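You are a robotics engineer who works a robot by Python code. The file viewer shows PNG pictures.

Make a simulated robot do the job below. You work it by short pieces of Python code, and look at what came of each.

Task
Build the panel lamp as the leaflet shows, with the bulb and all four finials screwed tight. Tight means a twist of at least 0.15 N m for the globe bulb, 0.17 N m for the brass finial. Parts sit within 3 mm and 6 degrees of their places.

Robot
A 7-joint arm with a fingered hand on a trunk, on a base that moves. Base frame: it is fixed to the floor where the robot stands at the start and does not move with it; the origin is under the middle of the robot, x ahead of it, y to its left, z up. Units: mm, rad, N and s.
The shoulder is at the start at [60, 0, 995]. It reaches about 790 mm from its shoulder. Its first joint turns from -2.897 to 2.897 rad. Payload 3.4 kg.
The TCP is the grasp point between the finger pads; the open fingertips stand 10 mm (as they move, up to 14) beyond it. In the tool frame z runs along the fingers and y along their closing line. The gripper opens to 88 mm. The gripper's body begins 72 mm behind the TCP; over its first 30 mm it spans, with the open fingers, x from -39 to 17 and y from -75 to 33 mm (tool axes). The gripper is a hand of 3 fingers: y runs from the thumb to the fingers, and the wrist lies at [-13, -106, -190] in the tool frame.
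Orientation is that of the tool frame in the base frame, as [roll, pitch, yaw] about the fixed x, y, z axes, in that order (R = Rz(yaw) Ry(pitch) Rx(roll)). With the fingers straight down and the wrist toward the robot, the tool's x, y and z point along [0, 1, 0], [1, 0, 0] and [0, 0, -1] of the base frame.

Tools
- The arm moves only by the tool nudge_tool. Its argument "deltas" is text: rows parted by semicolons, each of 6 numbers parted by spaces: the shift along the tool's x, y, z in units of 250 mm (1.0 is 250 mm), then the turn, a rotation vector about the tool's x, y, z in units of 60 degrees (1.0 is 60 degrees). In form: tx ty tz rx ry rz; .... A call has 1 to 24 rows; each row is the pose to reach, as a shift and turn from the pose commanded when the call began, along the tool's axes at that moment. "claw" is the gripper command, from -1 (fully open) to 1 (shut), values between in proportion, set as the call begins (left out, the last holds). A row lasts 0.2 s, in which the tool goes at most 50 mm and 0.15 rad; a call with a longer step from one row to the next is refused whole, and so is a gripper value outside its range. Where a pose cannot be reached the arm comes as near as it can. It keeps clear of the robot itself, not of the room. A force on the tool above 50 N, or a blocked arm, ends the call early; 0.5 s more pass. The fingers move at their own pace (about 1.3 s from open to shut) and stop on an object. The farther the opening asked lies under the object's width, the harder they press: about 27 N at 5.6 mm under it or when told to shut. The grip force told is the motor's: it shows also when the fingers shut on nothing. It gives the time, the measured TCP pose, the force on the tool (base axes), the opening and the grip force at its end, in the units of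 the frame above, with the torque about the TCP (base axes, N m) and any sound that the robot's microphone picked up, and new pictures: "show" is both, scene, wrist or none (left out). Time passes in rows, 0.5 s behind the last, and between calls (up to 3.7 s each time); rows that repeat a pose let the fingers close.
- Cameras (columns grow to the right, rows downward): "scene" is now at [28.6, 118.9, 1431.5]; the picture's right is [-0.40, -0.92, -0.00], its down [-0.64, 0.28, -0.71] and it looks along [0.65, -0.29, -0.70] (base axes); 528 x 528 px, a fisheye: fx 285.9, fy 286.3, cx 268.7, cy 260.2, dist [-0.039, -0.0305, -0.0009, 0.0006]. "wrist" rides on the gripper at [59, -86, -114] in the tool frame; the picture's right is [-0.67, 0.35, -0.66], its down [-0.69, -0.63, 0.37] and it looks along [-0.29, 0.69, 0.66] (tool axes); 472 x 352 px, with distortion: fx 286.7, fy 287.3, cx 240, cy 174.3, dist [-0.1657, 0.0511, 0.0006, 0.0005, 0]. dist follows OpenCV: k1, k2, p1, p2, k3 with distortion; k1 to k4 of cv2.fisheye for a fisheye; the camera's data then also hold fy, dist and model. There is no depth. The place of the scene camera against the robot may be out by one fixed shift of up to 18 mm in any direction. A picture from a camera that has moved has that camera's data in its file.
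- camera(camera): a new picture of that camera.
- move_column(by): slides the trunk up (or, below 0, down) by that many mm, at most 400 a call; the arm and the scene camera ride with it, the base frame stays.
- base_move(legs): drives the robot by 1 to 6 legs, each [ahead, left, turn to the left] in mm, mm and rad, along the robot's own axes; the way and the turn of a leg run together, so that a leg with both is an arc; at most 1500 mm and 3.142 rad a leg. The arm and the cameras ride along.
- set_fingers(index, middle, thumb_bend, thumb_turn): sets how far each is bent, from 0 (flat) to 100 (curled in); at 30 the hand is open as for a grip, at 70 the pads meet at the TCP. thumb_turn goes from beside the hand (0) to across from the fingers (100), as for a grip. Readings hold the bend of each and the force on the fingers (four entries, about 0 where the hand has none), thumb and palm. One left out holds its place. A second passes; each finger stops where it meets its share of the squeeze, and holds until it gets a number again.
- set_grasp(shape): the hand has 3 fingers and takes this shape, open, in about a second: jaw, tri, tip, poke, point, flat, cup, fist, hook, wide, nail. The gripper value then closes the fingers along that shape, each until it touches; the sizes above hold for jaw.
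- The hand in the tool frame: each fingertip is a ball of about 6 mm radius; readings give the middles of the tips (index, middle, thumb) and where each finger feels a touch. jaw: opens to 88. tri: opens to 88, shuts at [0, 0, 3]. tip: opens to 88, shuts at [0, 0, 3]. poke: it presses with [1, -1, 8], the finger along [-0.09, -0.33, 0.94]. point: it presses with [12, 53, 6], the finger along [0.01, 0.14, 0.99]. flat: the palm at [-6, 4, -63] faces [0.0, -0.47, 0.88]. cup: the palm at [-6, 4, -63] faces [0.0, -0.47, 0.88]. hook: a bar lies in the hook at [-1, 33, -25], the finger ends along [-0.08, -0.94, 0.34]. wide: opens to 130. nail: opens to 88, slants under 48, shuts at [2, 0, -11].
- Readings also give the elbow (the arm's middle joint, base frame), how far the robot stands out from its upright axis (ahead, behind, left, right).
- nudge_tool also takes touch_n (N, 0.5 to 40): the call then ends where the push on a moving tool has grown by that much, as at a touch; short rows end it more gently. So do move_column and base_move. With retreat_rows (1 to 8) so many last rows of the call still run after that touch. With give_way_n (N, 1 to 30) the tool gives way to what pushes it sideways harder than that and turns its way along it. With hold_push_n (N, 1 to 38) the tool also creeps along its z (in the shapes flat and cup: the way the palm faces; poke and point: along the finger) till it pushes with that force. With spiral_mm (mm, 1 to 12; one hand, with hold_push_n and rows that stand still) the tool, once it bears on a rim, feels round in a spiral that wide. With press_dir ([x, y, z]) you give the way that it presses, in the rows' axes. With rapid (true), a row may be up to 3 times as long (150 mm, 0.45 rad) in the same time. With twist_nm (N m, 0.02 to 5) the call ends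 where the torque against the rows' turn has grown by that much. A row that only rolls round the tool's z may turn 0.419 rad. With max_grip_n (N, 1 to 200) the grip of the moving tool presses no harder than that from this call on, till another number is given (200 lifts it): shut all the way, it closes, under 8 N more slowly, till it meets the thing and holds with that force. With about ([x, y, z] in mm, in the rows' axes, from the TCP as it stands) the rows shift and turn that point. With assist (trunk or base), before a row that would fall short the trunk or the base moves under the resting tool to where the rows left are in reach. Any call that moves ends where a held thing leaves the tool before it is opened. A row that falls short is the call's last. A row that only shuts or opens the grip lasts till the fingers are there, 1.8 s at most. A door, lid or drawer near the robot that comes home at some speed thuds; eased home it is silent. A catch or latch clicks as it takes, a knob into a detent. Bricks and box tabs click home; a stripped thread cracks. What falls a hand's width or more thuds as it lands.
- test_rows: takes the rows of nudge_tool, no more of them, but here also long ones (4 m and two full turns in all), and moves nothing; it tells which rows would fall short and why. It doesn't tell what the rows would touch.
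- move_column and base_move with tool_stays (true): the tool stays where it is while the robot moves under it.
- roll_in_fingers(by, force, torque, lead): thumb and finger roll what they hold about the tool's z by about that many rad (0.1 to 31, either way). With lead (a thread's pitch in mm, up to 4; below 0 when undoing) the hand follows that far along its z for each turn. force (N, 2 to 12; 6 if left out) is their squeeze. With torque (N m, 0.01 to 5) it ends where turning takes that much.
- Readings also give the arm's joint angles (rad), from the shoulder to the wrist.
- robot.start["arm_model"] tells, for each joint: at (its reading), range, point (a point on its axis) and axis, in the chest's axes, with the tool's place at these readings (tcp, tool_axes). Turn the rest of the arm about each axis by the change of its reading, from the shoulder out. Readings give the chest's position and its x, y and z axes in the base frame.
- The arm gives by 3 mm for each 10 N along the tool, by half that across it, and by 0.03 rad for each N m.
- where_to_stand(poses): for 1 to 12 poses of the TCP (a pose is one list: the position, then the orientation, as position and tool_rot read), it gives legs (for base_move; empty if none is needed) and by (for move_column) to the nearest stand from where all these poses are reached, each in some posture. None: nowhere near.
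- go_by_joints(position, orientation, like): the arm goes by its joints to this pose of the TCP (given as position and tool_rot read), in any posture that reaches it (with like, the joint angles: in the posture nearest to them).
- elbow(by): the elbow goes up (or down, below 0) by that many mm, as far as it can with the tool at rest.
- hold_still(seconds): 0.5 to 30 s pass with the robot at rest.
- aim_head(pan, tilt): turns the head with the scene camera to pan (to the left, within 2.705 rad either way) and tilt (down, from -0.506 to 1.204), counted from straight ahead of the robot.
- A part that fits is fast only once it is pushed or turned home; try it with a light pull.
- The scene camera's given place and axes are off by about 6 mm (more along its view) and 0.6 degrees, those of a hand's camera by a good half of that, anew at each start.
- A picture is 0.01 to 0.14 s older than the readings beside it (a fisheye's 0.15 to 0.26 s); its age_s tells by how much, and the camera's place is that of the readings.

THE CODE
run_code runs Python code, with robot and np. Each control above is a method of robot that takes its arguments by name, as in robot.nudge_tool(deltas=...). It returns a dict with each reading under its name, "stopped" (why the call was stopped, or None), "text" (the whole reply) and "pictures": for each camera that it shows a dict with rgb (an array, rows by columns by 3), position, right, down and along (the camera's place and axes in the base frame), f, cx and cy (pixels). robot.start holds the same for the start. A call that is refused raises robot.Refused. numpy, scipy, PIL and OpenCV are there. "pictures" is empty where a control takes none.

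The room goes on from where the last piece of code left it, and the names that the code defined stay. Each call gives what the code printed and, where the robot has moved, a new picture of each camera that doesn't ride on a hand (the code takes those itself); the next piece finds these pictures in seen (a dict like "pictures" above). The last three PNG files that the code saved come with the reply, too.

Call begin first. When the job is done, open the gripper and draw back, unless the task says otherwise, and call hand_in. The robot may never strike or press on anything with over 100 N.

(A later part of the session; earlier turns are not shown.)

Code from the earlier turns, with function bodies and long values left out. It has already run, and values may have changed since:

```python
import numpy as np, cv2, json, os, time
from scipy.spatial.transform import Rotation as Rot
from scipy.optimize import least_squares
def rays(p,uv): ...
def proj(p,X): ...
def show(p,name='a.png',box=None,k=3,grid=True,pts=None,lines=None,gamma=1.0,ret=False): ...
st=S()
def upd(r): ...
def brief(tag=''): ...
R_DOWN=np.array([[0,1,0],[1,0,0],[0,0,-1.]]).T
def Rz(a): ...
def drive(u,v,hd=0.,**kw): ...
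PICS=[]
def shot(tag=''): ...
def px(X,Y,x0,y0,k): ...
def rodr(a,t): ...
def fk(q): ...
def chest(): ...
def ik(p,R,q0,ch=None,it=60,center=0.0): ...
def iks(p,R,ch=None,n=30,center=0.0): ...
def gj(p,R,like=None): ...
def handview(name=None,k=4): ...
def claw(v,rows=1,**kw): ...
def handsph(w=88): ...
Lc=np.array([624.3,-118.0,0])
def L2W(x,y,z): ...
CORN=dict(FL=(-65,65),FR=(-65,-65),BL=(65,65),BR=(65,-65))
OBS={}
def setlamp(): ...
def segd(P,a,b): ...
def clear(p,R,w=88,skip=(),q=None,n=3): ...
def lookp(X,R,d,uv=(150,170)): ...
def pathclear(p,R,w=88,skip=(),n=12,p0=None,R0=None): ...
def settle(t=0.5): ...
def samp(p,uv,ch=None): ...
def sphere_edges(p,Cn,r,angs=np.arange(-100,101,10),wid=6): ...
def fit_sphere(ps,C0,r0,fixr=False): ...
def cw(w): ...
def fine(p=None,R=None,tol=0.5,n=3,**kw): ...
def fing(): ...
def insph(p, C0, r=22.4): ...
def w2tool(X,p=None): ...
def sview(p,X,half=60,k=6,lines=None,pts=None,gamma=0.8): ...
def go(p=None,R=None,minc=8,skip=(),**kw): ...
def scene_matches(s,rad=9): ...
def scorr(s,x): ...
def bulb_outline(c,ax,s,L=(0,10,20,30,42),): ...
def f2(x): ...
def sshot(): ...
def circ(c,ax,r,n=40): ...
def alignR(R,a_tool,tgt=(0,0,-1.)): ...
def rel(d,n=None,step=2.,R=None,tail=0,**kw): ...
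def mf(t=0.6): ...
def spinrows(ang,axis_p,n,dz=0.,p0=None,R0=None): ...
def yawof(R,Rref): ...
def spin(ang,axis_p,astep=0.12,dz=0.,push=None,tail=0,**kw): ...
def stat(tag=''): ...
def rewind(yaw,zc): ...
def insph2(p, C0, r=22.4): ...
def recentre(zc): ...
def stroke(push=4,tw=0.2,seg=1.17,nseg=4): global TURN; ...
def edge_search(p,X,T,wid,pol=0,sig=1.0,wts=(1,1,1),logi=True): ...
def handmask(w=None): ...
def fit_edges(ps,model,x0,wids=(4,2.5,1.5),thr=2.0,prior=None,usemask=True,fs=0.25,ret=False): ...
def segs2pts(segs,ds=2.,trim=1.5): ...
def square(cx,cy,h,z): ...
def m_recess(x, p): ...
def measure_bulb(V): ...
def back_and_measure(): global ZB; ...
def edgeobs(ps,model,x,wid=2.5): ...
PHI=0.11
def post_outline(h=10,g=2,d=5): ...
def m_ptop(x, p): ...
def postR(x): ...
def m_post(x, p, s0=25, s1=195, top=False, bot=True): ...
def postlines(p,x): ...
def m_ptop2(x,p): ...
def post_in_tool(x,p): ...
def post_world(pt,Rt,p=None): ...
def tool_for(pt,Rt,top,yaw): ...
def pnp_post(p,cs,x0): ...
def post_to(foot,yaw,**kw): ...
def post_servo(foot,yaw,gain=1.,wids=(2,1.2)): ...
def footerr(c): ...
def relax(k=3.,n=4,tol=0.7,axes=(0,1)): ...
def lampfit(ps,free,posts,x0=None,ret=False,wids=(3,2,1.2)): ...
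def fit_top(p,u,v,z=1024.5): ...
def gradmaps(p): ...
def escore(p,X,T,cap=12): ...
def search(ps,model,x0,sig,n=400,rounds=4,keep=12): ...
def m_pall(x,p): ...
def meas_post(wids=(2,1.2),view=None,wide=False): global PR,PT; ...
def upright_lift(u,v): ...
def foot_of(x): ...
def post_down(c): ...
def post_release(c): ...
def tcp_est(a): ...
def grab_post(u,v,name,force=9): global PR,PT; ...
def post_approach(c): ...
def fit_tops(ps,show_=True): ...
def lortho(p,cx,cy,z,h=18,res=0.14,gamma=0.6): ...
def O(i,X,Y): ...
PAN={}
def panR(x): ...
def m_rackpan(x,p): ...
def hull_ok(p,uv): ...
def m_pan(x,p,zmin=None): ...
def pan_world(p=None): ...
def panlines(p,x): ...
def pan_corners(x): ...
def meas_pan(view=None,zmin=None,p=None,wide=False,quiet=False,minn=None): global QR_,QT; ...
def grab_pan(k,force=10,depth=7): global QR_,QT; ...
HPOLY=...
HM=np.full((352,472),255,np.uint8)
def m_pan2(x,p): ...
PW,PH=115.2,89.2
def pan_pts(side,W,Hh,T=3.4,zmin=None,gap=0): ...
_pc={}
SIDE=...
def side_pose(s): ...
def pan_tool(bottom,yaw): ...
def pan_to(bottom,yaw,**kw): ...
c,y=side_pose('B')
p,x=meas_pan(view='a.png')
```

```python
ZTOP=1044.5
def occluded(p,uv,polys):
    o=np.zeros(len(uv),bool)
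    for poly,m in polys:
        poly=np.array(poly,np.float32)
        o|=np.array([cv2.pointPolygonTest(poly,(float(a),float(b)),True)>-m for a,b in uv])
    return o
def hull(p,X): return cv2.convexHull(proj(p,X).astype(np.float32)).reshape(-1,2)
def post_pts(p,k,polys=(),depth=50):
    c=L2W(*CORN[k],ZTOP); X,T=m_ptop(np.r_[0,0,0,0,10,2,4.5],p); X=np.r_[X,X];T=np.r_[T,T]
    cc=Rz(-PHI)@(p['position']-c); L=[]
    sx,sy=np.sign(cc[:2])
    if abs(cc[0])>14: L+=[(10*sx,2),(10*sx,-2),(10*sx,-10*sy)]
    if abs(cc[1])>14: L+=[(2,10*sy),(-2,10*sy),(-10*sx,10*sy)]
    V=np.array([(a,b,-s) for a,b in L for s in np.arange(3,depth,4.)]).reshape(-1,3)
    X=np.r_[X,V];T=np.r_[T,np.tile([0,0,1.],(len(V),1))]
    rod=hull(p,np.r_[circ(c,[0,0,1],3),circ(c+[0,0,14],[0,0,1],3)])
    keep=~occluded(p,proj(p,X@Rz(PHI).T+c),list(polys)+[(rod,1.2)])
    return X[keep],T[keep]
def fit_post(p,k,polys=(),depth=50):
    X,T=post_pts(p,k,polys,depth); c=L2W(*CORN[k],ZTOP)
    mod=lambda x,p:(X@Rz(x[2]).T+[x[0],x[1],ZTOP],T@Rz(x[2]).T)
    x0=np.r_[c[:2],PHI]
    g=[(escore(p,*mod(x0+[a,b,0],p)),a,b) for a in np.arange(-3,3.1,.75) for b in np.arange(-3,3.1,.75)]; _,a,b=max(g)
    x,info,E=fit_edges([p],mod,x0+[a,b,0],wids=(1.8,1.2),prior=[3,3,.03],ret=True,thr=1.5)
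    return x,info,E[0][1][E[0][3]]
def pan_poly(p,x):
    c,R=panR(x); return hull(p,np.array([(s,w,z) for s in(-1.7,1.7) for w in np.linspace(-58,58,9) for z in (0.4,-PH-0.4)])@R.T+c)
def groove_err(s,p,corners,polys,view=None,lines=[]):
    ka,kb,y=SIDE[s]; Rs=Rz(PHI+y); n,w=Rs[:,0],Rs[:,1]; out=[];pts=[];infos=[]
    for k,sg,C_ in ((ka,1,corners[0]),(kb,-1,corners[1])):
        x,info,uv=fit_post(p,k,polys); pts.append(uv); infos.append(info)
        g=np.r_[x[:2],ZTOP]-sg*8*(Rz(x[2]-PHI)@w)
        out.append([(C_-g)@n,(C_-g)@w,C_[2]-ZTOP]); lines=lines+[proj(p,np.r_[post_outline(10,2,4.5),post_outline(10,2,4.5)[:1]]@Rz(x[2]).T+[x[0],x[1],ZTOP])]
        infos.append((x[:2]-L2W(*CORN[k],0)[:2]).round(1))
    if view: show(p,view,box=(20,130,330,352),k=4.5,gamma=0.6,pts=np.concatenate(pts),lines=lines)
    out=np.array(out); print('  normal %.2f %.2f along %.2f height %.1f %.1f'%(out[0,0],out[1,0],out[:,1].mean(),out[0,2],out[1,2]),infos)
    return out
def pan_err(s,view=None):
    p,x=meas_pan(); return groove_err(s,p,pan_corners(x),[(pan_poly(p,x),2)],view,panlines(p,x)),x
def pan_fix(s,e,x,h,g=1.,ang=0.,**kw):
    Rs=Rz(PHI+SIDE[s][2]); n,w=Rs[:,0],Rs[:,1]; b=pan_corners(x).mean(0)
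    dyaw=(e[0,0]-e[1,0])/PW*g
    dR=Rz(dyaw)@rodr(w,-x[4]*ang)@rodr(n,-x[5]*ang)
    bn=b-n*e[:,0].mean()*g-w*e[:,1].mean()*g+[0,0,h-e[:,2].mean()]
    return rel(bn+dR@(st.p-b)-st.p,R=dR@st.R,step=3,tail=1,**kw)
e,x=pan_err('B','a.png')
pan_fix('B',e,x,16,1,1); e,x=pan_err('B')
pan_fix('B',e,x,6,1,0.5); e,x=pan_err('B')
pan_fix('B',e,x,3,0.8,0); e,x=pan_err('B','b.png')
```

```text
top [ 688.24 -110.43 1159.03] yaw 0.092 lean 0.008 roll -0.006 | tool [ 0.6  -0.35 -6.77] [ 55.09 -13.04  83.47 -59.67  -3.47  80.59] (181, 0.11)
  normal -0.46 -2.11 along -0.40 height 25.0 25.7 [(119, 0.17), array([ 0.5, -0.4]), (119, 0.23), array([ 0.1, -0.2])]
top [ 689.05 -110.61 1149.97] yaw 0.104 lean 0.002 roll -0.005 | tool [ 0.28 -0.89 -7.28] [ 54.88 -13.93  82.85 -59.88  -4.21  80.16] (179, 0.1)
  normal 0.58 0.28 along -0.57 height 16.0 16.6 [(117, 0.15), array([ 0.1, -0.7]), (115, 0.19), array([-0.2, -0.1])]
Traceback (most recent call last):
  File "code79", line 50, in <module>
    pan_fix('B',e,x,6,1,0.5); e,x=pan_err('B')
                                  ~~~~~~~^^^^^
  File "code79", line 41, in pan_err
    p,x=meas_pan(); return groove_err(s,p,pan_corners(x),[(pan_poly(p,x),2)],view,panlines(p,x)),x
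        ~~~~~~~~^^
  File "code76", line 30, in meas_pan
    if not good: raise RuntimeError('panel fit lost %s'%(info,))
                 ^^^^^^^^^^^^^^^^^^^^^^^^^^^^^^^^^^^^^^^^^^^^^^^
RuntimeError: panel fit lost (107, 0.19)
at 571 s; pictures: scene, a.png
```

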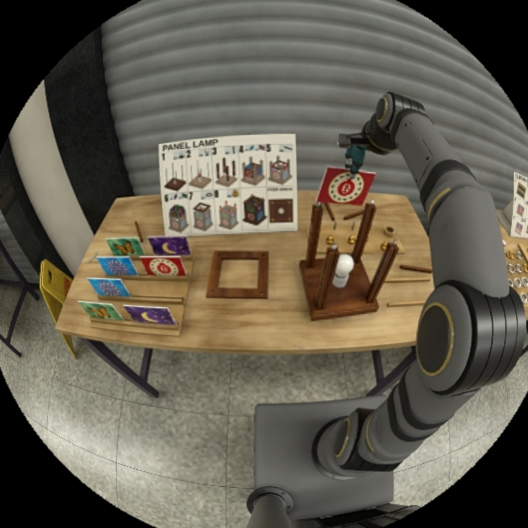

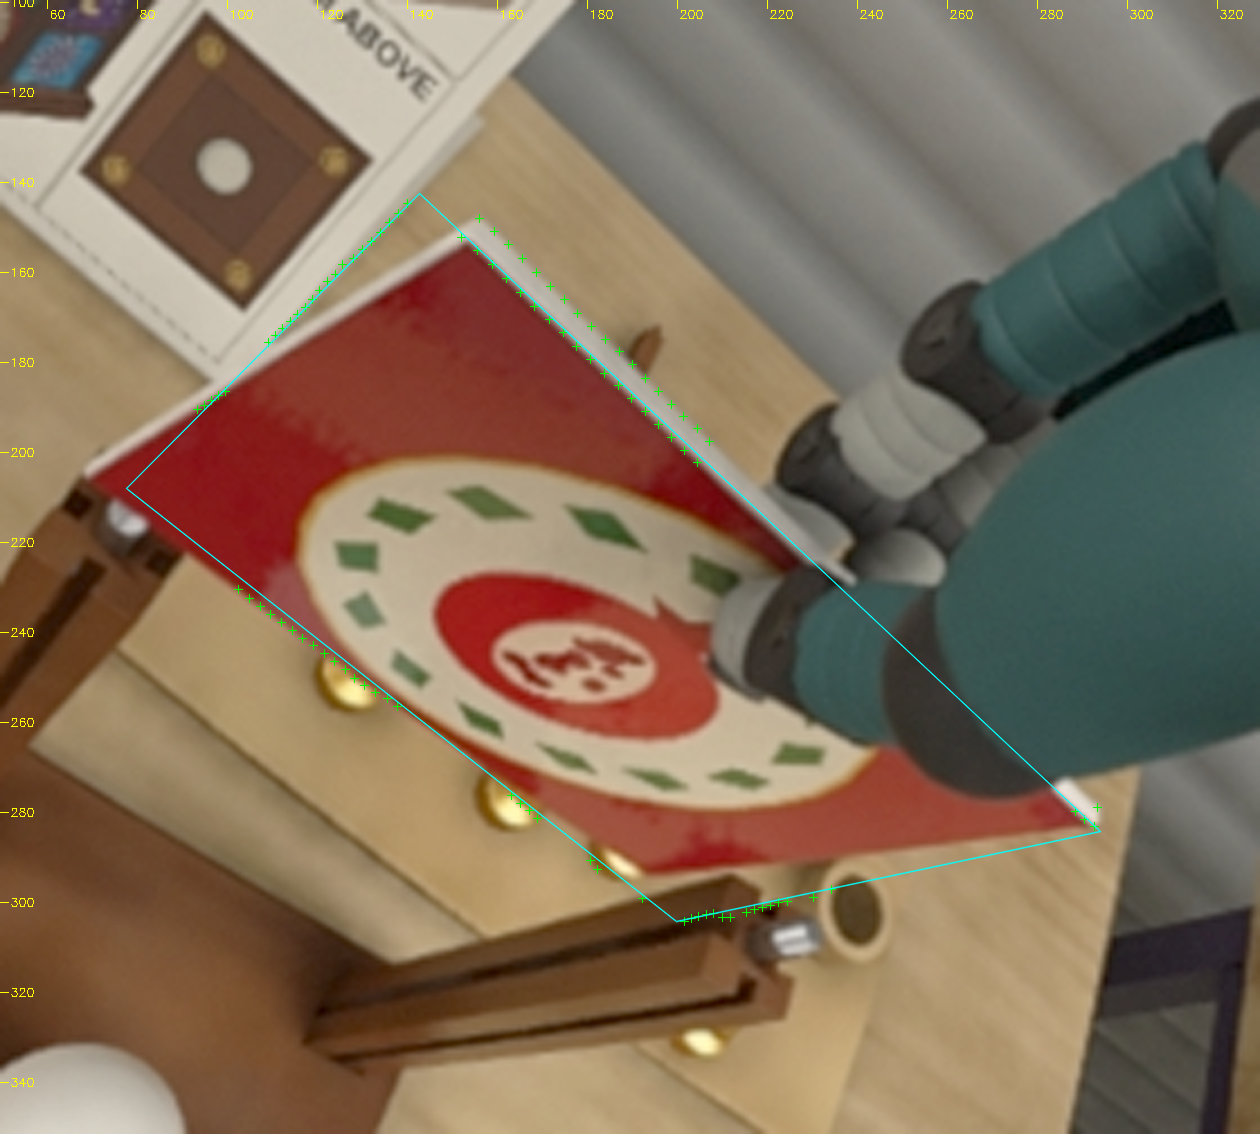

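```python
def pnp_pan(p,uvs,x0):
    Xs=np.array([(-1.7,PW/2,0),(-1.7,-PW/2,0),(-1.7,-PW/2,-PH),(-1.7,PW/2,-PH)])
    def f(x):
        c,R=panR(x); return (proj(p,Xs@R.T+c)-np.array(uvs)).ravel()
    s=least_squares(f,x0); return s.x,np.abs(s.fun).max()
p=PICS[-1]
x,e=pnp_pan(p,[px(a,b,50,100,4.5) for a,b in ((470,236),(1100,830),(645,874),(88,474))],pan_world(p)); print(x,e)
c,R=panR(x); QT=w2tool(c,p); QR_=p['tR'].T@R
print(st.r['text'])
p,x=meas_pan(view='a.png'); print([Rz(-PHI)@(c-Lc) for c in pan_corners(x)])
for t in st.log[-4:]: print([l for l in t.split('\n') if l.split(':')[0] in('force','moment','fingertips','position','finger forces')])
```

```text
[ 687.69 -111.35 1141.29    0.15   -0.03    0.19] 0.5880929233758252
clock: 570.8
position: [594.7, -367.1, 1132.6]
tool_rot: [3.054, -0.034, 1.199]
force: [-0.5, -0.7, 0.5]
moment: [0.05, 0.0, -0.03]
grip_width: 0.0
gripper_force: 10.2
shape: jaw
bend: [71.0, 70.0, 69.0, 100.0]
finger forces: [7.8, 2.3, 0.0, 0.0, 10.0, 0.0]
fingertips: [[6.3, 2.4, 2.9], [-8.8, 5.8, 3.9], [1.1, -6.3, 1.7]]
touch: [[4.6, -0.8, 2.6], [-8.4, 2.0, 3.4], [1.0, -3.2, 3.2]]
joint angles: [0.286, 0.072, 0.195, 1.424, 0.108, 0.922, -0.127]
elbow: [204.2, -199.3, 1252.3]
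joints allow a turn about the tool's z of: [1.571, -1.396]
trunk travel left (down, up): [-470.0, 120.0]
robot x, y, heading: [100.7, -152.8, -0.385]
stands out: [577.0, 266.0, 265.0, 262.0]
chest position: [100.5, -147.7, 995.9]
chest axes: [[0.9266, -0.376, 0.0004], [0.376, 0.9266, -0.0004], [-0.0002, 0.0006, 1.0]]
head pan, tilt: [-0.002, 0.85]
top [ 688.92 -111.43 1139.34] yaw 0.157 lean -0.020 roll 0.188 | tool [-0.49 -0.56 -6.84] [ 69.65 -15.77  71.41 -43.11  -1.76  90.41] (179, 0.11)
[array([  63.38,   71.95, 1062.49]), array([  69.1 ,  -41.08, 1040.97])]
['position: [593.8, -366.7, 1152.5]', 'force: [-0.2, 0.0, -1.6]', 'moment: [0.01, -0.01, 0.01]', 'finger forces: [7.9, 2.2, 0.0, 0.0, 10.0, 0.1]', 'fingertips: [[5.5, 2.4, 4.1], [-8.6, 5.5, 3.3], [1.1, -6.3, 1.7]]']
['position: [593.8, -366.9, 1152.3]', 'force: [-0.3, 0.1, -1.2]', 'moment: [-0.01, 0.0, 0.03]', 'finger forces: [7.8, 2.2, 0.1, 0.0, 9.9, 0.0]', 'fingertips: [[4.4, 3.2, 3.9], [-8.6, 5.5, 3.3], [1.1, -6.3, 1.7]]']
['position: [595.2, -367.3, 1142.8]', 'force: [0.2, 0.6, -0.1]', 'moment: [0.03, 0.0, 0.02]', 'finger forces: [7.4, 2.6, 0.1, 0.0, 9.9, 0.0]', 'fingertips: [[4.5, 2.7, 2.4], [-8.6, 5.5, 3.3], [1.1, -6.3, 1.7]]']
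['position: [594.7, -367.1, 1132.6]', 'force: [-0.5, -0.7, 0.5]', 'moment: [0.05, 0.0, -0.03]', 'finger forces: [7.8, 2.3, 0.0, 0.0, 10.0, 0.0]', 'fingertips: [[6.3, 2.4, 2.9], [-8.8, 5.8, 3.9], [1.1, -6.3, 1.7]]']
at 571 s; pictures: a.png
```

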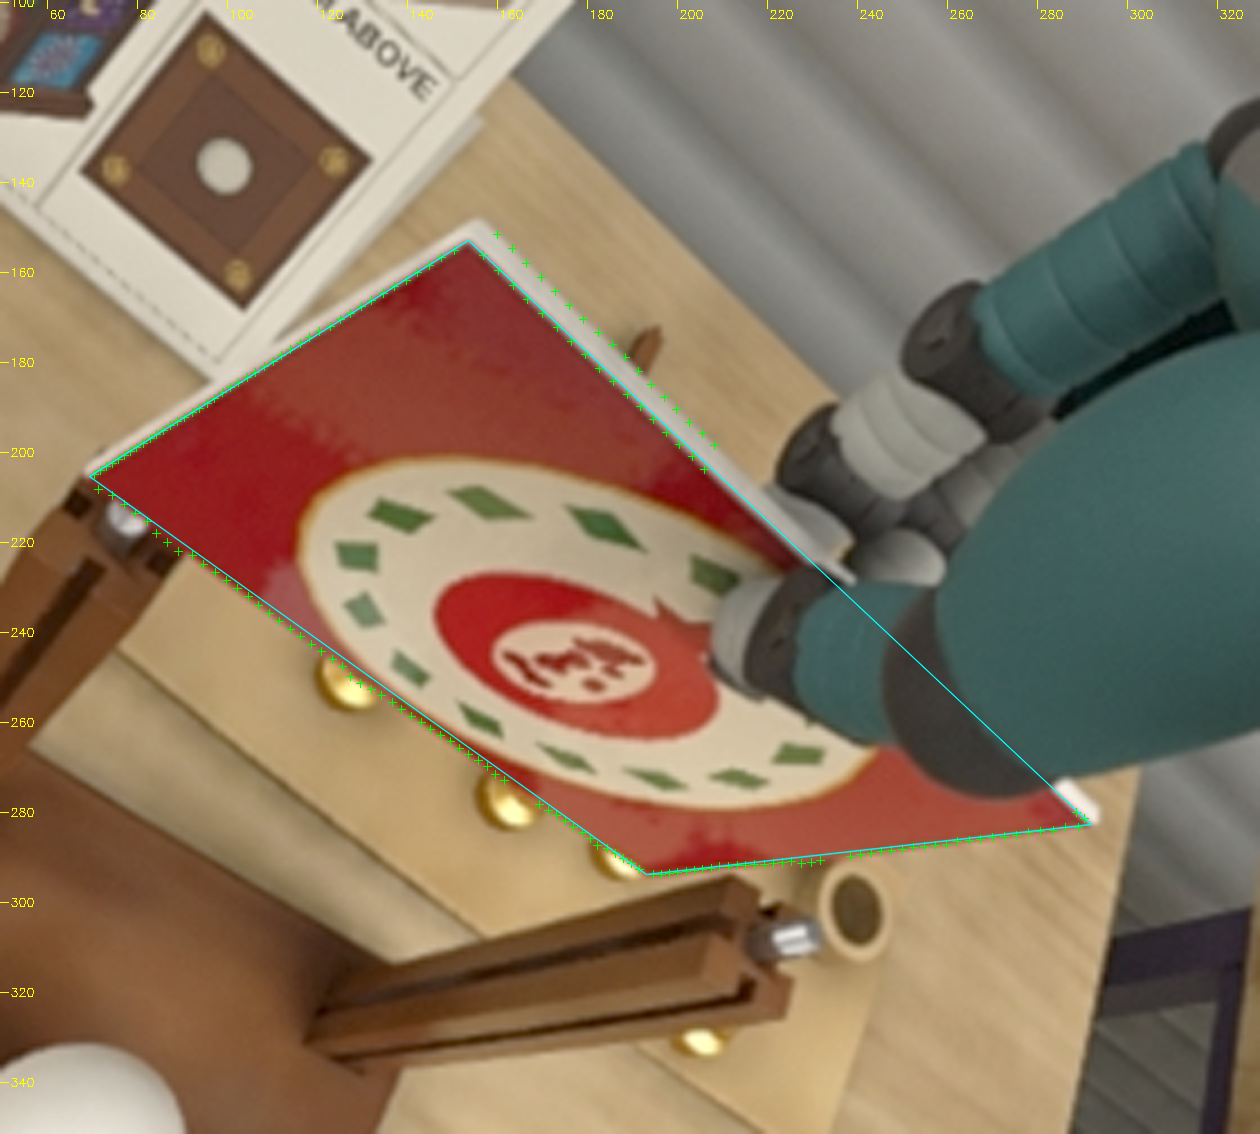

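```python
rel([0,0,26],step=4,tail=1); p,x=meas_pan()
def lc(X): return Rz(-PHI)@(np.array(X)-Lc)
C_=pan_corners(x); print(lc(C_[0]),lc(C_[1]))
# low (right) corner 7 mm past the right rod's axis, 4 mm above its tip
tgt=L2W(65,-72,1063); dR=Rz(PHI-x[3])
rel(tgt+dR@(st.p-C_[1])-st.p,R=dR@st.R,step=4,tail=1); p,x=meas_pan(); C_=pan_corners(x); print(lc(C_[0]),lc(C_[1]))
for i in range(8):
    rel([0,0,-2],step=1,tail=0); p,x=meas_pan(); C_=pan_corners(x); print('   ',lc(C_[0]),lc(C_[1]),st.F,st.M)
    if x[5]<0.025: break
```

```text
Traceback (most recent call last):
  File "code81", line 2, in <module>
    rel([0,0,26],step=4,tail=1); p,x=meas_pan()
                                     ~~~~~~~~^^
  File "code76", line 30, in meas_pan
    if not good: raise RuntimeError('panel fit lost %s'%(info,))
                 ^^^^^^^^^^^^^^^^^^^^^^^^^^^^^^^^^^^^^^^^^^^^^^^
RuntimeError: panel fit lost (105, 0.13)
at 573 s; pictures: scene, a.png
```

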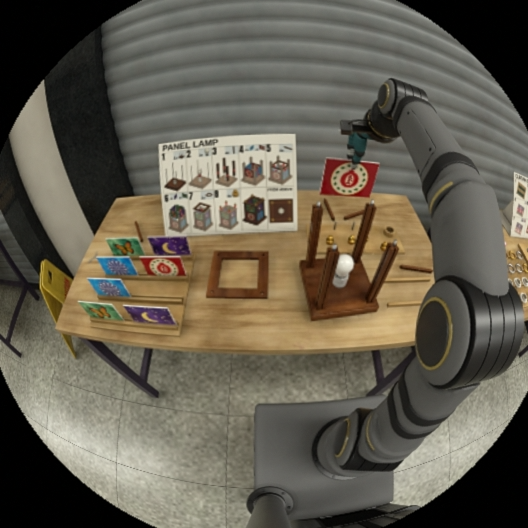

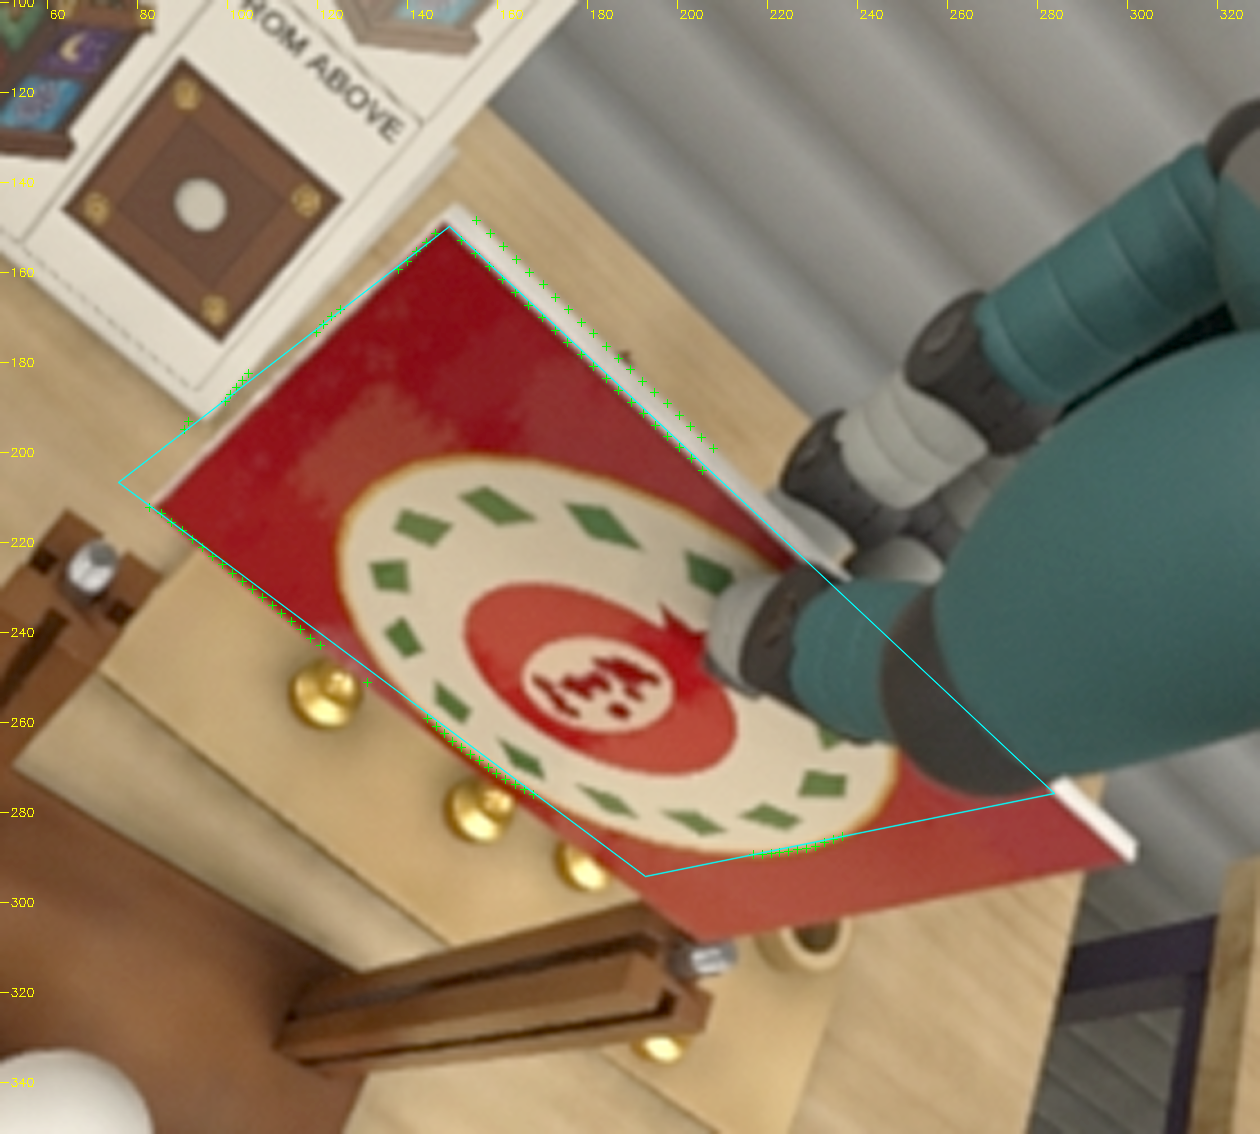

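```python
sift2=cv2.SIFT_create(contrastThreshold=0.01)
def feats2(p,m):
    g=cv2.resize(cv2.cvtColor(p['rgb'],cv2.COLOR_RGB2GRAY),None,fx=2,fy=2,interpolation=cv2.INTER_CUBIC)
    k,d=sift2.detectAndCompute(g,cv2.resize(m,None,fx=2,fy=2,interpolation=cv2.INTER_NEAREST))
    return (np.array([x.pt for x in k])-0.25+0.5)/2-0.5,d
PREF=[]
def pan_ref(p,x,zmin=None):
    c,R=panR(x); zl=-PH if zmin is None else zmin
    m=np.zeros((352,472),np.uint8); cv2.fillPoly(m,[hull(p,np.array([(-1.7,w,z) for w in (-54,54) for z in (-4,zl+4)])@R.T+c).astype(np.int32)],255)
    uv,d=feats2(p,m&HM); D=rays(p,uv)@R; o=R.T@(p['position']-c); X=o+D*((-1.7-o[0])/D[:,0])[:,None]
    PREF.append((X,d)); del PREF[1:-2]
def pan_sift(p,x0):
    m=np.zeros((352,472),np.uint8); m[110:345,40:320]=255
    uv,d=feats2(p,m&HM); X=np.concatenate([a for a,b in PREF]); D=np.concatenate([b for a,b in PREF])
    c,R=panR(x0); pu=proj(p,X@R.T+c); Xs=[];U=[]
    for i in range(len(X)):
        near=np.where(np.linalg.norm(uv-pu[i],axis=1)<28)[0]
        if len(near)<2: continue
        dd=np.linalg.norm(d[near]-D[i],axis=1); j=np.argsort(dd)
        if dd[j[0]]<0.7*dd[j[1]] and dd[j[0]]<250: Xs.append(X[i]);U.append(uv[near[j[0]]])
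    if len(Xs)<8: return x0,0
    Xs=np.array(Xs);U=np.array(U); x=x0
    def f(x):
        c,R=panR(x); return np.r_[(proj(p,Xs@R.T+c)-U).ravel(),(x-x0)/[3,3,1.5,.3,.3,.3]*0.5]
    for fs in (8,2,0.5): x=least_squares(f,x,loss='cauchy',f_scale=fs,x_scale=[1,1,1,.01,.01,.01]).x
    return x,int((np.abs(f(x)[:-6]).reshape(-1,2).max(1)<1).sum())
def meas_pan(view=None,zmin=None,p=None,quiet=False,minn=None,wl=None):
    global QT,QR_
    p=shot('pan held') if p is None else p; x0=pan_world(p); mod=lambda x,p:m_pan(x,p,zmin)
    minn=minn or (150 if zmin is None else 85); n=0
    if PREF: x0,n=pan_sift(p,x0)
    x,info,E=fit_edges([p],mod,x0,wids=(3,2,1.2),prior=[5,5,3,.1,.1,.1],ret=True)
    if info[0]<minn or info[1]>0.2:
        y,s=search([p],mod,x0,[2.5,2,1.5,0.06,0.06,0.03],n=1200)
        x,info,E=fit_edges([p],mod,y,wids=(2,1.5,1.2),prior=[5,5,3,.1,.1,.1],ret=True)
    good=info[0]>=minn and info[1]<0.22
    if view or not good: show(p,view or 'a.png',box=(50,100,330,352),k=4.5,gamma=0.7,pts=E[0][1][E[0][3]],lines=panlines(p,x))
    if not good: raise RuntimeError('panel fit lost %s'%(info,))
    c,R=panR(x); QT=w2tool(c,p); QR_=p['tR'].T@R; pan_ref(p,x,zmin)
    if not quiet: print('top',c,'yaw %.3f lean %.3f roll %.3f'%tuple(x[3:]),'| tool',QT,w2tool(pan_corners(x),p).ravel(),info,n)
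    return p,x
pprev=PICS[-2]; pan_ref(pprev,pan_world(pprev))
p,x=meas_pan(view='a.png')
def lc(X): return Rz(-PHI)@(np.array(X)-Lc)
for i in range(6):
    rel([0,0,4 if i%2 else -4],step=2,tail=0); p,x=meas_pan()
```

```text
top [ 688.99 -108.84 1163.95] yaw 0.035 lean 0.001 roll 0.052 | tool [-0.03 -1.18 -6.08] [ 59.14  -9.79  81.66 -56.03  -8.48  83.84] (185, 0.11) 25
top [ 688.56 -110.01 1160.78] yaw 0.034 lean -0.000 roll 0.051 | tool [-0.39 -0.95 -6.4 ] [ 58.73  -9.42  81.39 -56.44  -8.19  83.49] (187, 0.11) 101
top [ 689.19 -109.03 1164.47] yaw 0.033 lean 0.001 roll 0.051 | tool [ 0.51 -1.03 -6.38] [ 59.64  -9.49  81.41 -55.54  -8.49  83.5 ] (185, 0.11) 179
top [ 688.29 -109.97 1161.82] yaw 0.048 lean -0.001 roll 0.038 | tool [ 1.34  0.31 -5.77] [ 59.27  -8.93  82.74 -55.9   -6.06  83.43] (188, 0.13) 136
top [ 689.46 -108.63 1166.24] yaw 0.053 lean -0.002 roll 0.033 | tool [ 0.22 -0.58 -6.51] [ 57.66 -10.12  82.28 -57.48  -6.54  82.43] (177, 0.1) 138
top [ 689.49 -108.97 1160.37] yaw 0.052 lean -0.001 roll 0.034 | tool [ 0.35 -0.73 -6.55] [ 57.88 -10.25  82.18 -57.26  -6.79  82.44] (185, 0.11) 165
top [ 688.56 -109.19 1165.35] yaw 0.053 lean -0.000 roll 0.034 | tool [ 0.69 -0.27 -6.58] [ 58.23  -9.88  82.14 -56.92  -6.39  82.41] (181, 0.11) 167
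at 578 s; pictures: scene, a.png
```

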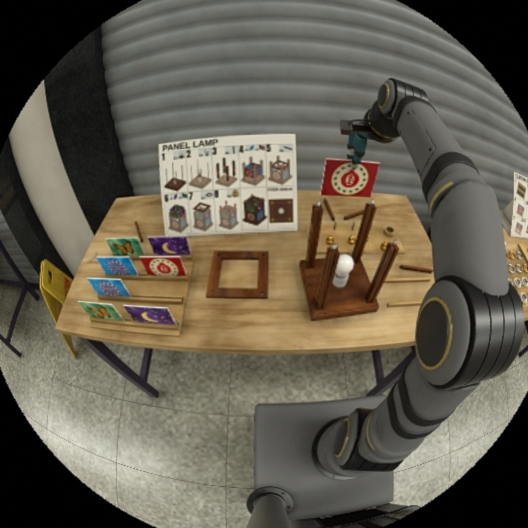

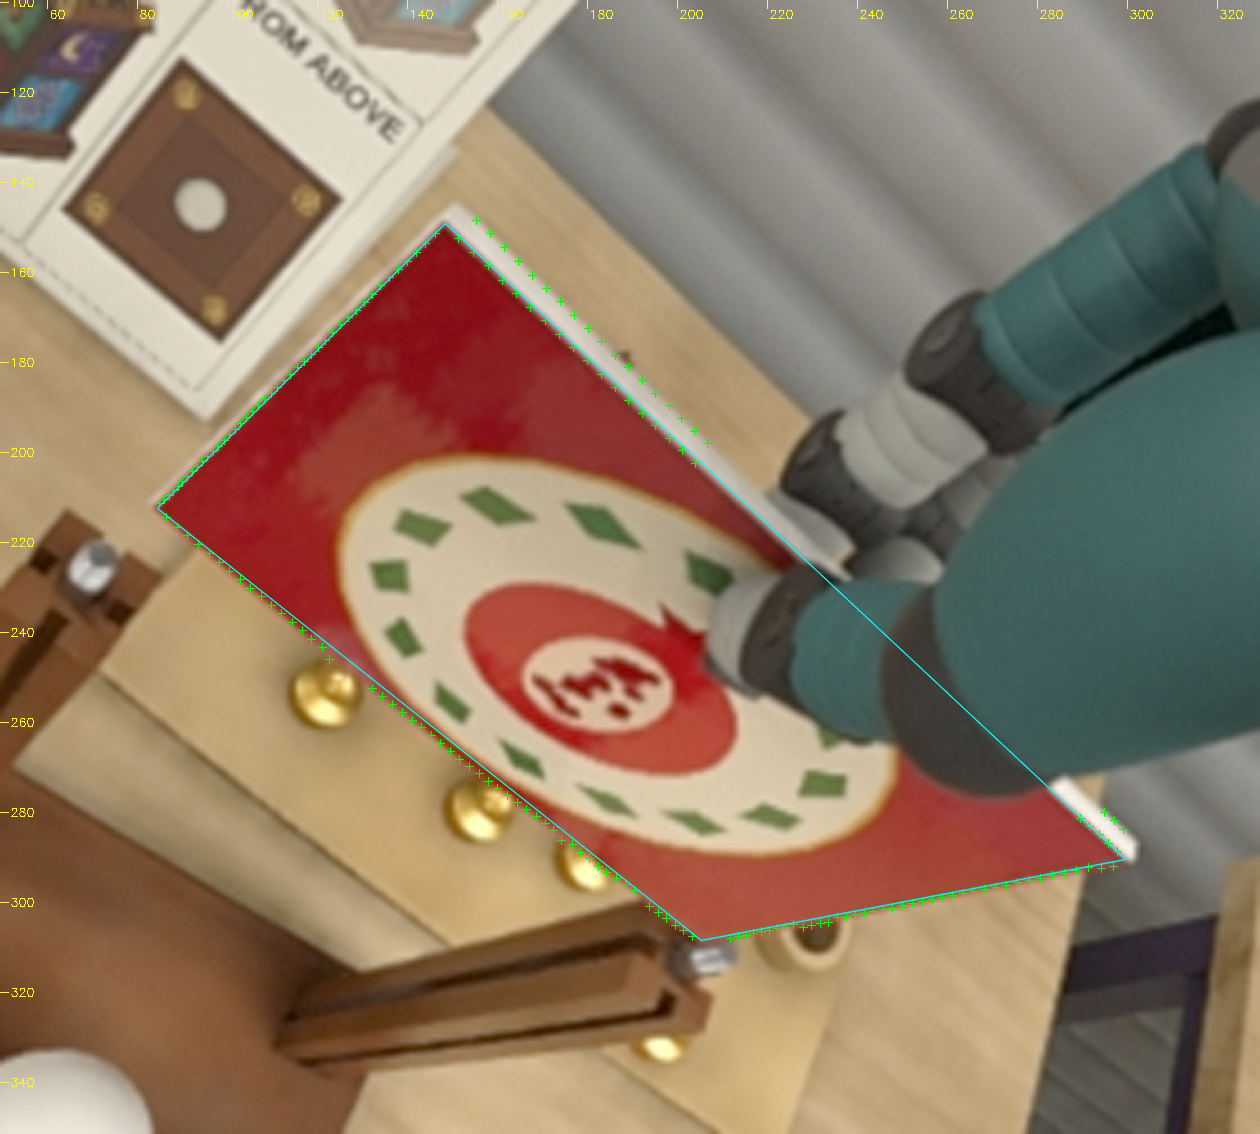

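```python
e,x=pan_err('B'); pan_fix('B',e,x,22,1,1); e,x=pan_err('B')
for h in (19,16.5,14.5,12.5,10):
    pan_fix('B',e,x,h,0.9,0.7 if h>18 else 0); r0=x[5]; e,x=pan_err('B','a.png'); print(st.F,st.M)
    if h<18 and abs(x[5]-r0)>0.025: print('caught'); break
```

```text
top [ 688.57 -109.2  1165.33] yaw 0.052 lean -0.000 roll 0.034 | tool [ 0.69 -0.26 -6.56] [ 58.23  -9.88  82.16 -56.91  -6.4   82.43] (181, 0.11) 189
  normal 3.11 -3.27 along 4.03 height 33.6 29.7 [(123, 0.17), array([0.5, 0. ]), (129, 0.19), array([ 0.3, -0.1])]
top [ 688.8  -110.12 1156.58] yaw 0.112 lean -0.000 roll 0.004 | tool [ 0.73 -1.2  -6.21] [ 58.13 -10.96  82.59 -57.02  -7.41  82.68] (179, 0.1) 138
  normal -0.67 -0.05 along 0.39 height 23.1 22.7 [(115, 0.17), array([0.8, 0.1]), (132, 0.23), array([0.4, 0.1])]
top [ 689.71 -109.64 1150.92] yaw 0.106 lean 0.000 roll -0.003 | tool [-0.16 -0.73 -7.02] [ 57.48 -10.35  81.64 -57.67  -6.89  82.03] (183, 0.1) 148
  normal 1.54 1.53 along 0.12 height 17.0 17.4 [(117, 0.17), array([-0. , -0.5]), (121, 0.25), array([-0.5,  0.4])]
[-0.32  0.52 -0.3 ] [ 0.05 -0.01 -0.01]
top [ 687.94 -111.3  1151.38] yaw 0.119 lean 0.001 roll -0.001 | tool [ 0.11 -1.01 -7.  ] [ 57.89 -11.44  81.47 -57.2   -6.6   82.21] (181, 0.1) 157
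  normal -1.55 -0.09 along -0.45 height 17.6 17.8 [(115, 0.14), array([ 0.3, -1. ]), (120, 0.2), array([-0. , -0.4])]
[-0.28 -0.12 -0.9 ] [ 0.02 -0.04 -0.02]
top [ 687.98 -110.11 1147.58] yaw 0.237 lean 0.002 roll 0.026 | tool [-0.24 -1.4  -6.13] [ 59.13 -19.52  80.02 -54.33  -0.24  85.24] (177, 0.1) 113
  normal -7.87 7.09 along 1.93 height 15.4 12.4 [(99, 0.16), array([-0.4, -0.1]), (136, 0.22), array([-0.9,  0.9])]
[ 0.55  0.23 -0.6 ] [-0.03  0.02 -0.02]
caught
at 581 s; pictures: scene, a.png
```

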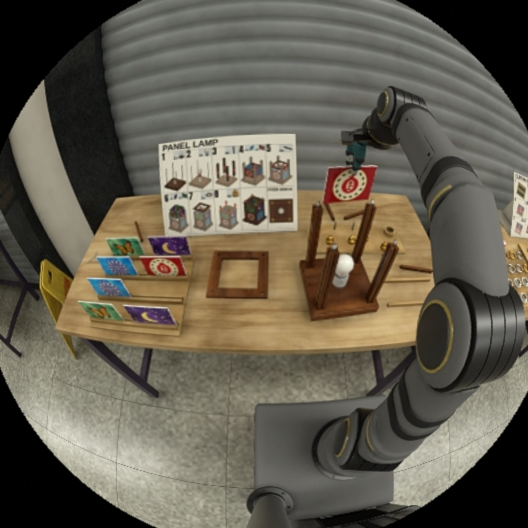

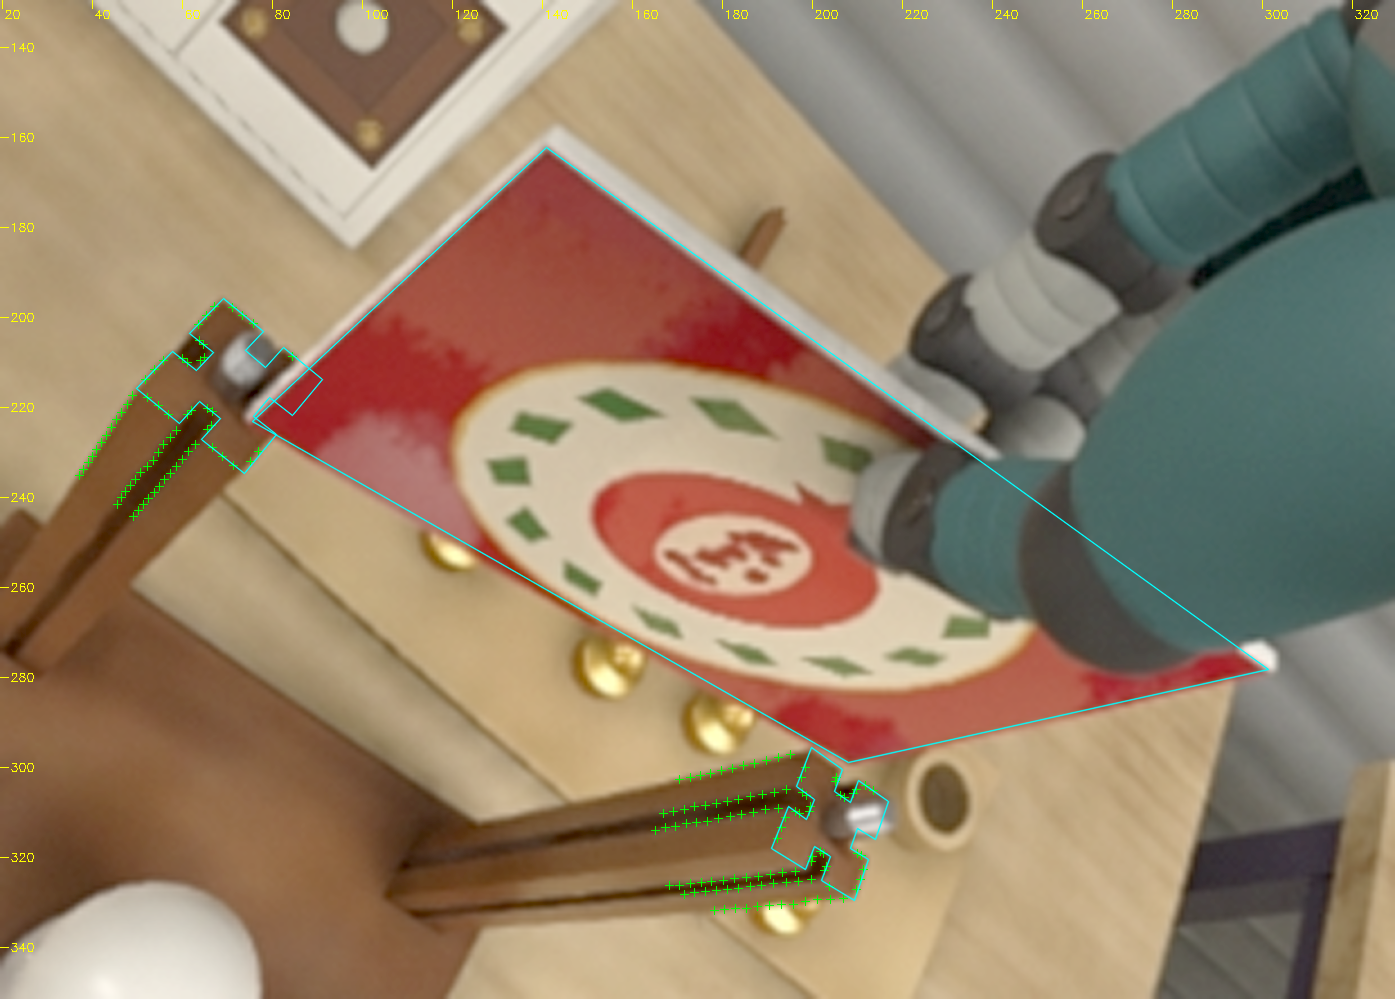

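```python
rel([0,0,14],step=4)
def stab(n=8,**kw):
    Y=[]
    for i in range(n):
        rel([0,0,3 if i%2 else -3],step=1.5,**kw); p,x=meas_pan(quiet=True); e=Rot.from_matrix(R_DOWN@QR_).as_euler('ZYX'); Y.append(e)
        print('  in-hand yaw %.3f lean %.3f roll %.3f'%tuple(e),QT,st.r['finger forces'],st.r['gripper_force'],st.r['bend'],st.r['fingertips'])
stab(6)
claw(1,rows=4,max_grip_n=16); print('16 N'); stab(8)
```

```text
in-hand yaw 0.147 lean 0.086 roll 0.037 [ 0.13 -1.73 -6.25] [7.2, 2.5, 0.1, 0.1, 9.9, 0.0] 9.8 [71.0, 70.0, 68.0, 100.0] [[5.7, 2.1, 2.8], [-9.9, 5.2, 2.9], [0.3, -7.5, 1.7]]
  in-hand yaw 0.145 lean 0.085 roll 0.036 [ 0.4  -1.11 -6.22] [7.1, 2.6, 0.0, 0.0, 9.7, 0.1] 10.2 [71.0, 70.0, 68.0, 100.0] [[5.7, 2.1, 2.8], [-9.9, 5.2, 2.9], [0.3, -7.5, 1.7]]
  in-hand yaw 0.146 lean 0.086 roll 0.038 [ 0.84 -1.08 -6.62] [7.1, 2.5, 0.0, 0.0, 9.9, 0.1] 9.7 [71.0, 70.0, 68.0, 100.0] [[5.7, 2.1, 2.8], [-9.9, 5.2, 2.9], [0.3, -7.5, 1.7]]
  in-hand yaw 0.093 lean 0.076 roll 0.037 [ 0.68 -1.6  -6.89] [7.3, 2.6, 0.0, 0.0, 10.0, 0.0] 10.1 [71.0, 71.0, 68.0, 100.0] [[5.7, 2.1, 2.8], [-9.1, 4.8, 2.8], [1.6, -7.9, 1.8]]
  in-hand yaw 0.101 lean 0.076 roll 0.022 [ 1.31 -2.14 -7.4 ] [7.5, 2.4, 0.1, 0.0, 10.0, 0.0] 9.6 [71.0, 71.0, 68.0, 100.0] [[5.7, 2.1, 2.8], [-9.1, 4.8, 2.8], [1.6, -7.9, 1.8]]
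  in-hand yaw 0.099 lean 0.076 roll 0.022 [ 0.53 -1.19 -6.84] [7.5, 2.3, 0.0, 0.0, 9.8, 0.0] 9.7 [71.0, 71.0, 68.0, 100.0] [[5.7, 2.1, 2.8], [-9.1, 4.8, 2.8], [1.6, -7.9, 1.8]]
16 N
  in-hand yaw -0.002 lean 0.076 roll -0.020 [ 0.91 -1.28 -6.29] [10.6, 3.5, 0.1, 0.1, 14.1, 0.0] 16.1 [70.0, 71.0, 69.0, 100.0] [[3.5, 3.2, 2.0], [-10.1, 4.0, 2.2], [1.9, -7.8, 1.8]]
  in-hand yaw 0.014 lean 0.085 roll 0.006 [ 0.45 -1.09 -5.9 ] [11.2, 3.7, 0.1, 0.1, 14.8, 0.0] 16.4 [70.0, 71.0, 69.0, 100.0] [[3.5, 3.2, 2.0], [-9.4, 3.8, 2.9], [1.9, -7.8, 1.8]]
  in-hand yaw 0.014 lean 0.085 roll 0.005 [ 0.22 -0.8  -6.96] [11.2, 3.7, 0.0, 0.0, 14.8, 0.1] 16.0 [70.0, 71.0, 69.0, 100.0] [[3.5, 3.2, 2.0], [-9.4, 3.8, 2.9], [1.9, -7.8, 1.8]]
  in-hand yaw 0.016 lean 0.084 roll 0.005 [ 0.79 -1.   -6.09] [11.0, 3.6, 0.0, 0.0, 14.7, 0.1] 16.2 [70.0, 71.0, 69.0, 100.0] [[3.5, 3.2, 2.0], [-9.4, 3.8, 2.9], [1.9, -7.8, 1.8]]
  in-hand yaw 0.035 lean 0.090 roll 0.008 [ 0.59 -0.97 -6.17] [11.0, 3.6, 0.1, 0.0, 14.5, 0.0] 15.7 [70.0, 71.0, 69.0, 100.0] [[3.5, 3.2, 2.0], [-9.4, 3.8, 2.9], [-0.2, -7.1, 2.5]]
  in-hand yaw 0.036 lean 0.090 roll 0.008 [-0.09 -0.55 -7.05] [11.0, 3.5, 0.1, 0.0, 14.5, 0.1] 16.6 [70.0, 71.0, 69.0, 100.0] [[3.5, 3.2, 2.0], [-9.4, 3.8, 2.9], [-0.2, -7.1, 2.5]]
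  in-hand yaw 0.035 lean 0.091 roll 0.007 [ 0.19 -1.68 -5.93] [11.1, 3.5, 0.1, 0.0, 14.4, 0.1] 15.4 [70.0, 71.0, 69.0, 100.0] [[3.5, 3.2, 2.0], [-9.4, 3.8, 2.9], [-0.2, -7.1, 2.5]]
  in-hand yaw 0.036 lean 0.091 roll 0.008 [ 0.98 -1.01 -6.67] [11.0, 3.5, 0.1, 0.1, 14.5, 0.0] 15.3 [70.0, 71.0, 69.0, 100.0] [[3.5, 3.2, 2.0], [-9.4, 3.8, 2.9], [-0.2, -7.1, 2.5]]
at 595 s; pictures: scene
```

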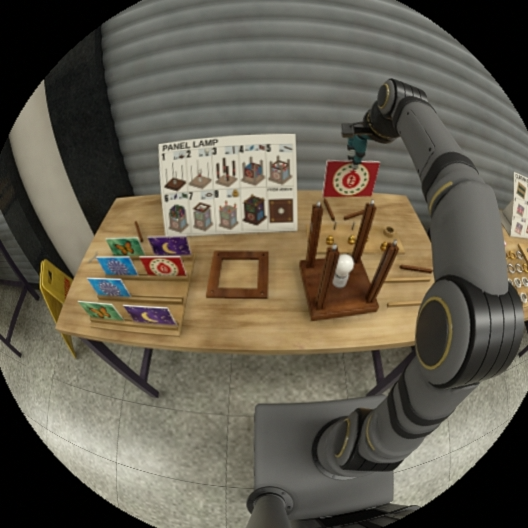

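```python
claw(1,rows=4,max_grip_n=22); print('22 N'); stab(12)
```

```text
22 N
  in-hand yaw 0.022 lean 0.114 roll 0.009 [ 0.17 -0.69 -7.18] [14.1, 5.5, 0.1, 0.0, 19.6, 0.0] 21.8 [70.0, 71.0, 69.0, 100.0] [[3.5, 3.2, 2.0], [-9.9, 3.2, 3.5], [0.2, -6.8, 1.6]]
  in-hand yaw 0.023 lean 0.113 roll 0.009 [-0.5   0.22 -7.35] [14.1, 5.5, 0.1, 0.0, 19.6, 0.0] 21.5 [70.0, 71.0, 69.0, 100.0] [[3.5, 3.2, 2.0], [-9.9, 3.2, 3.5], [0.2, -6.8, 1.6]]
  in-hand yaw 0.022 lean 0.114 roll 0.009 [-0.5   0.34 -6.62] [14.1, 5.5, 0.1, 0.1, 19.7, 0.1] 21.8 [70.0, 71.0, 69.0, 100.0] [[3.5, 3.2, 2.0], [-9.9, 3.2, 3.5], [0.2, -6.8, 1.6]]
  in-hand yaw 0.023 lean 0.114 roll 0.008 [-0.41 -0.08 -7.  ] [14.1, 5.6, 0.0, 0.0, 19.6, 0.0] 22.1 [70.0, 71.0, 69.0, 100.0] [[3.5, 3.2, 2.0], [-9.9, 3.2, 3.5], [0.2, -6.8, 1.6]]
  in-hand yaw 0.022 lean 0.115 roll 0.007 [ 0.08  0.44 -6.67] [14.0, 5.6, 0.0, 0.0, 19.6, 0.0] 22.1 [70.0, 71.0, 69.0, 100.0] [[3.5, 3.2, 2.0], [-9.9, 3.2, 3.5], [0.2, -6.8, 1.6]]
  in-hand yaw 0.024 lean 0.115 roll 0.010 [-0.49 -0.16 -7.12] [14.2, 5.5, 0.0, 0.1, 19.8, 0.0] 22.2 [70.0, 71.0, 69.0, 100.0] [[3.5, 3.2, 2.0], [-9.9, 3.2, 3.5], [0.2, -6.8, 1.6]]
  in-hand yaw 0.023 lean 0.116 roll 0.009 [-0.86  0.59 -6.83] [14.2, 5.5, 0.0, 0.0, 19.7, 0.0] 21.9 [70.0, 71.0, 69.0, 100.0] [[3.5, 3.2, 2.0], [-9.9, 3.2, 3.5], [0.2, -6.8, 1.6]]
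  in-hand yaw 0.024 lean 0.114 roll 0.010 [-0.34 -0.46 -6.85] [14.1, 5.5, 0.1, 0.0, 19.7, 0.0] 22.5 [70.0, 71.0, 69.0, 100.0] [[3.5, 3.2, 2.0], [-9.9, 3.2, 3.5], [0.2, -6.8, 1.6]]
  in-hand yaw 0.042 lean 0.116 roll 0.017 [ 0.01 -0.34 -6.95] [15.2, 5.4, 0.1, 0.1, 20.6, 0.0] 21.9 [71.0, 71.0, 69.0, 100.0] [[3.5, 3.2, 2.0], [-9.9, 3.2, 3.5], [0.2, -6.8, 1.6]]
  in-hand yaw 0.043 lean 0.116 roll 0.017 [-0.32 -0.29 -7.08] [15.2, 5.3, 0.0, 0.1, 20.7, 0.1] 21.6 [71.0, 71.0, 69.0, 100.0] [[3.5, 3.2, 2.0], [-9.9, 3.2, 3.5], [0.2, -6.8, 1.6]]
  in-hand yaw 0.043 lean 0.115 roll 0.017 [-0.87 -0.75 -7.44] [15.2, 5.4, 0.0, 0.1, 20.8, 0.1] 22.0 [71.0, 71.0, 69.0, 100.0] [[3.5, 3.2, 2.0], [-9.9, 3.2, 3.5], [0.2, -6.8, 1.6]]
  in-hand yaw 0.044 lean 0.116 roll 0.015 [-0.59  0.15 -7.33] [15.2, 5.5, 0.1, 0.0, 20.7, 0.0] 22.5 [71.0, 71.0, 69.0, 100.0] [[3.5, 3.2, 2.0], [-9.9, 3.2, 3.5], [0.2, -6.8, 1.6]]
at 605 s; pictures: scene
```

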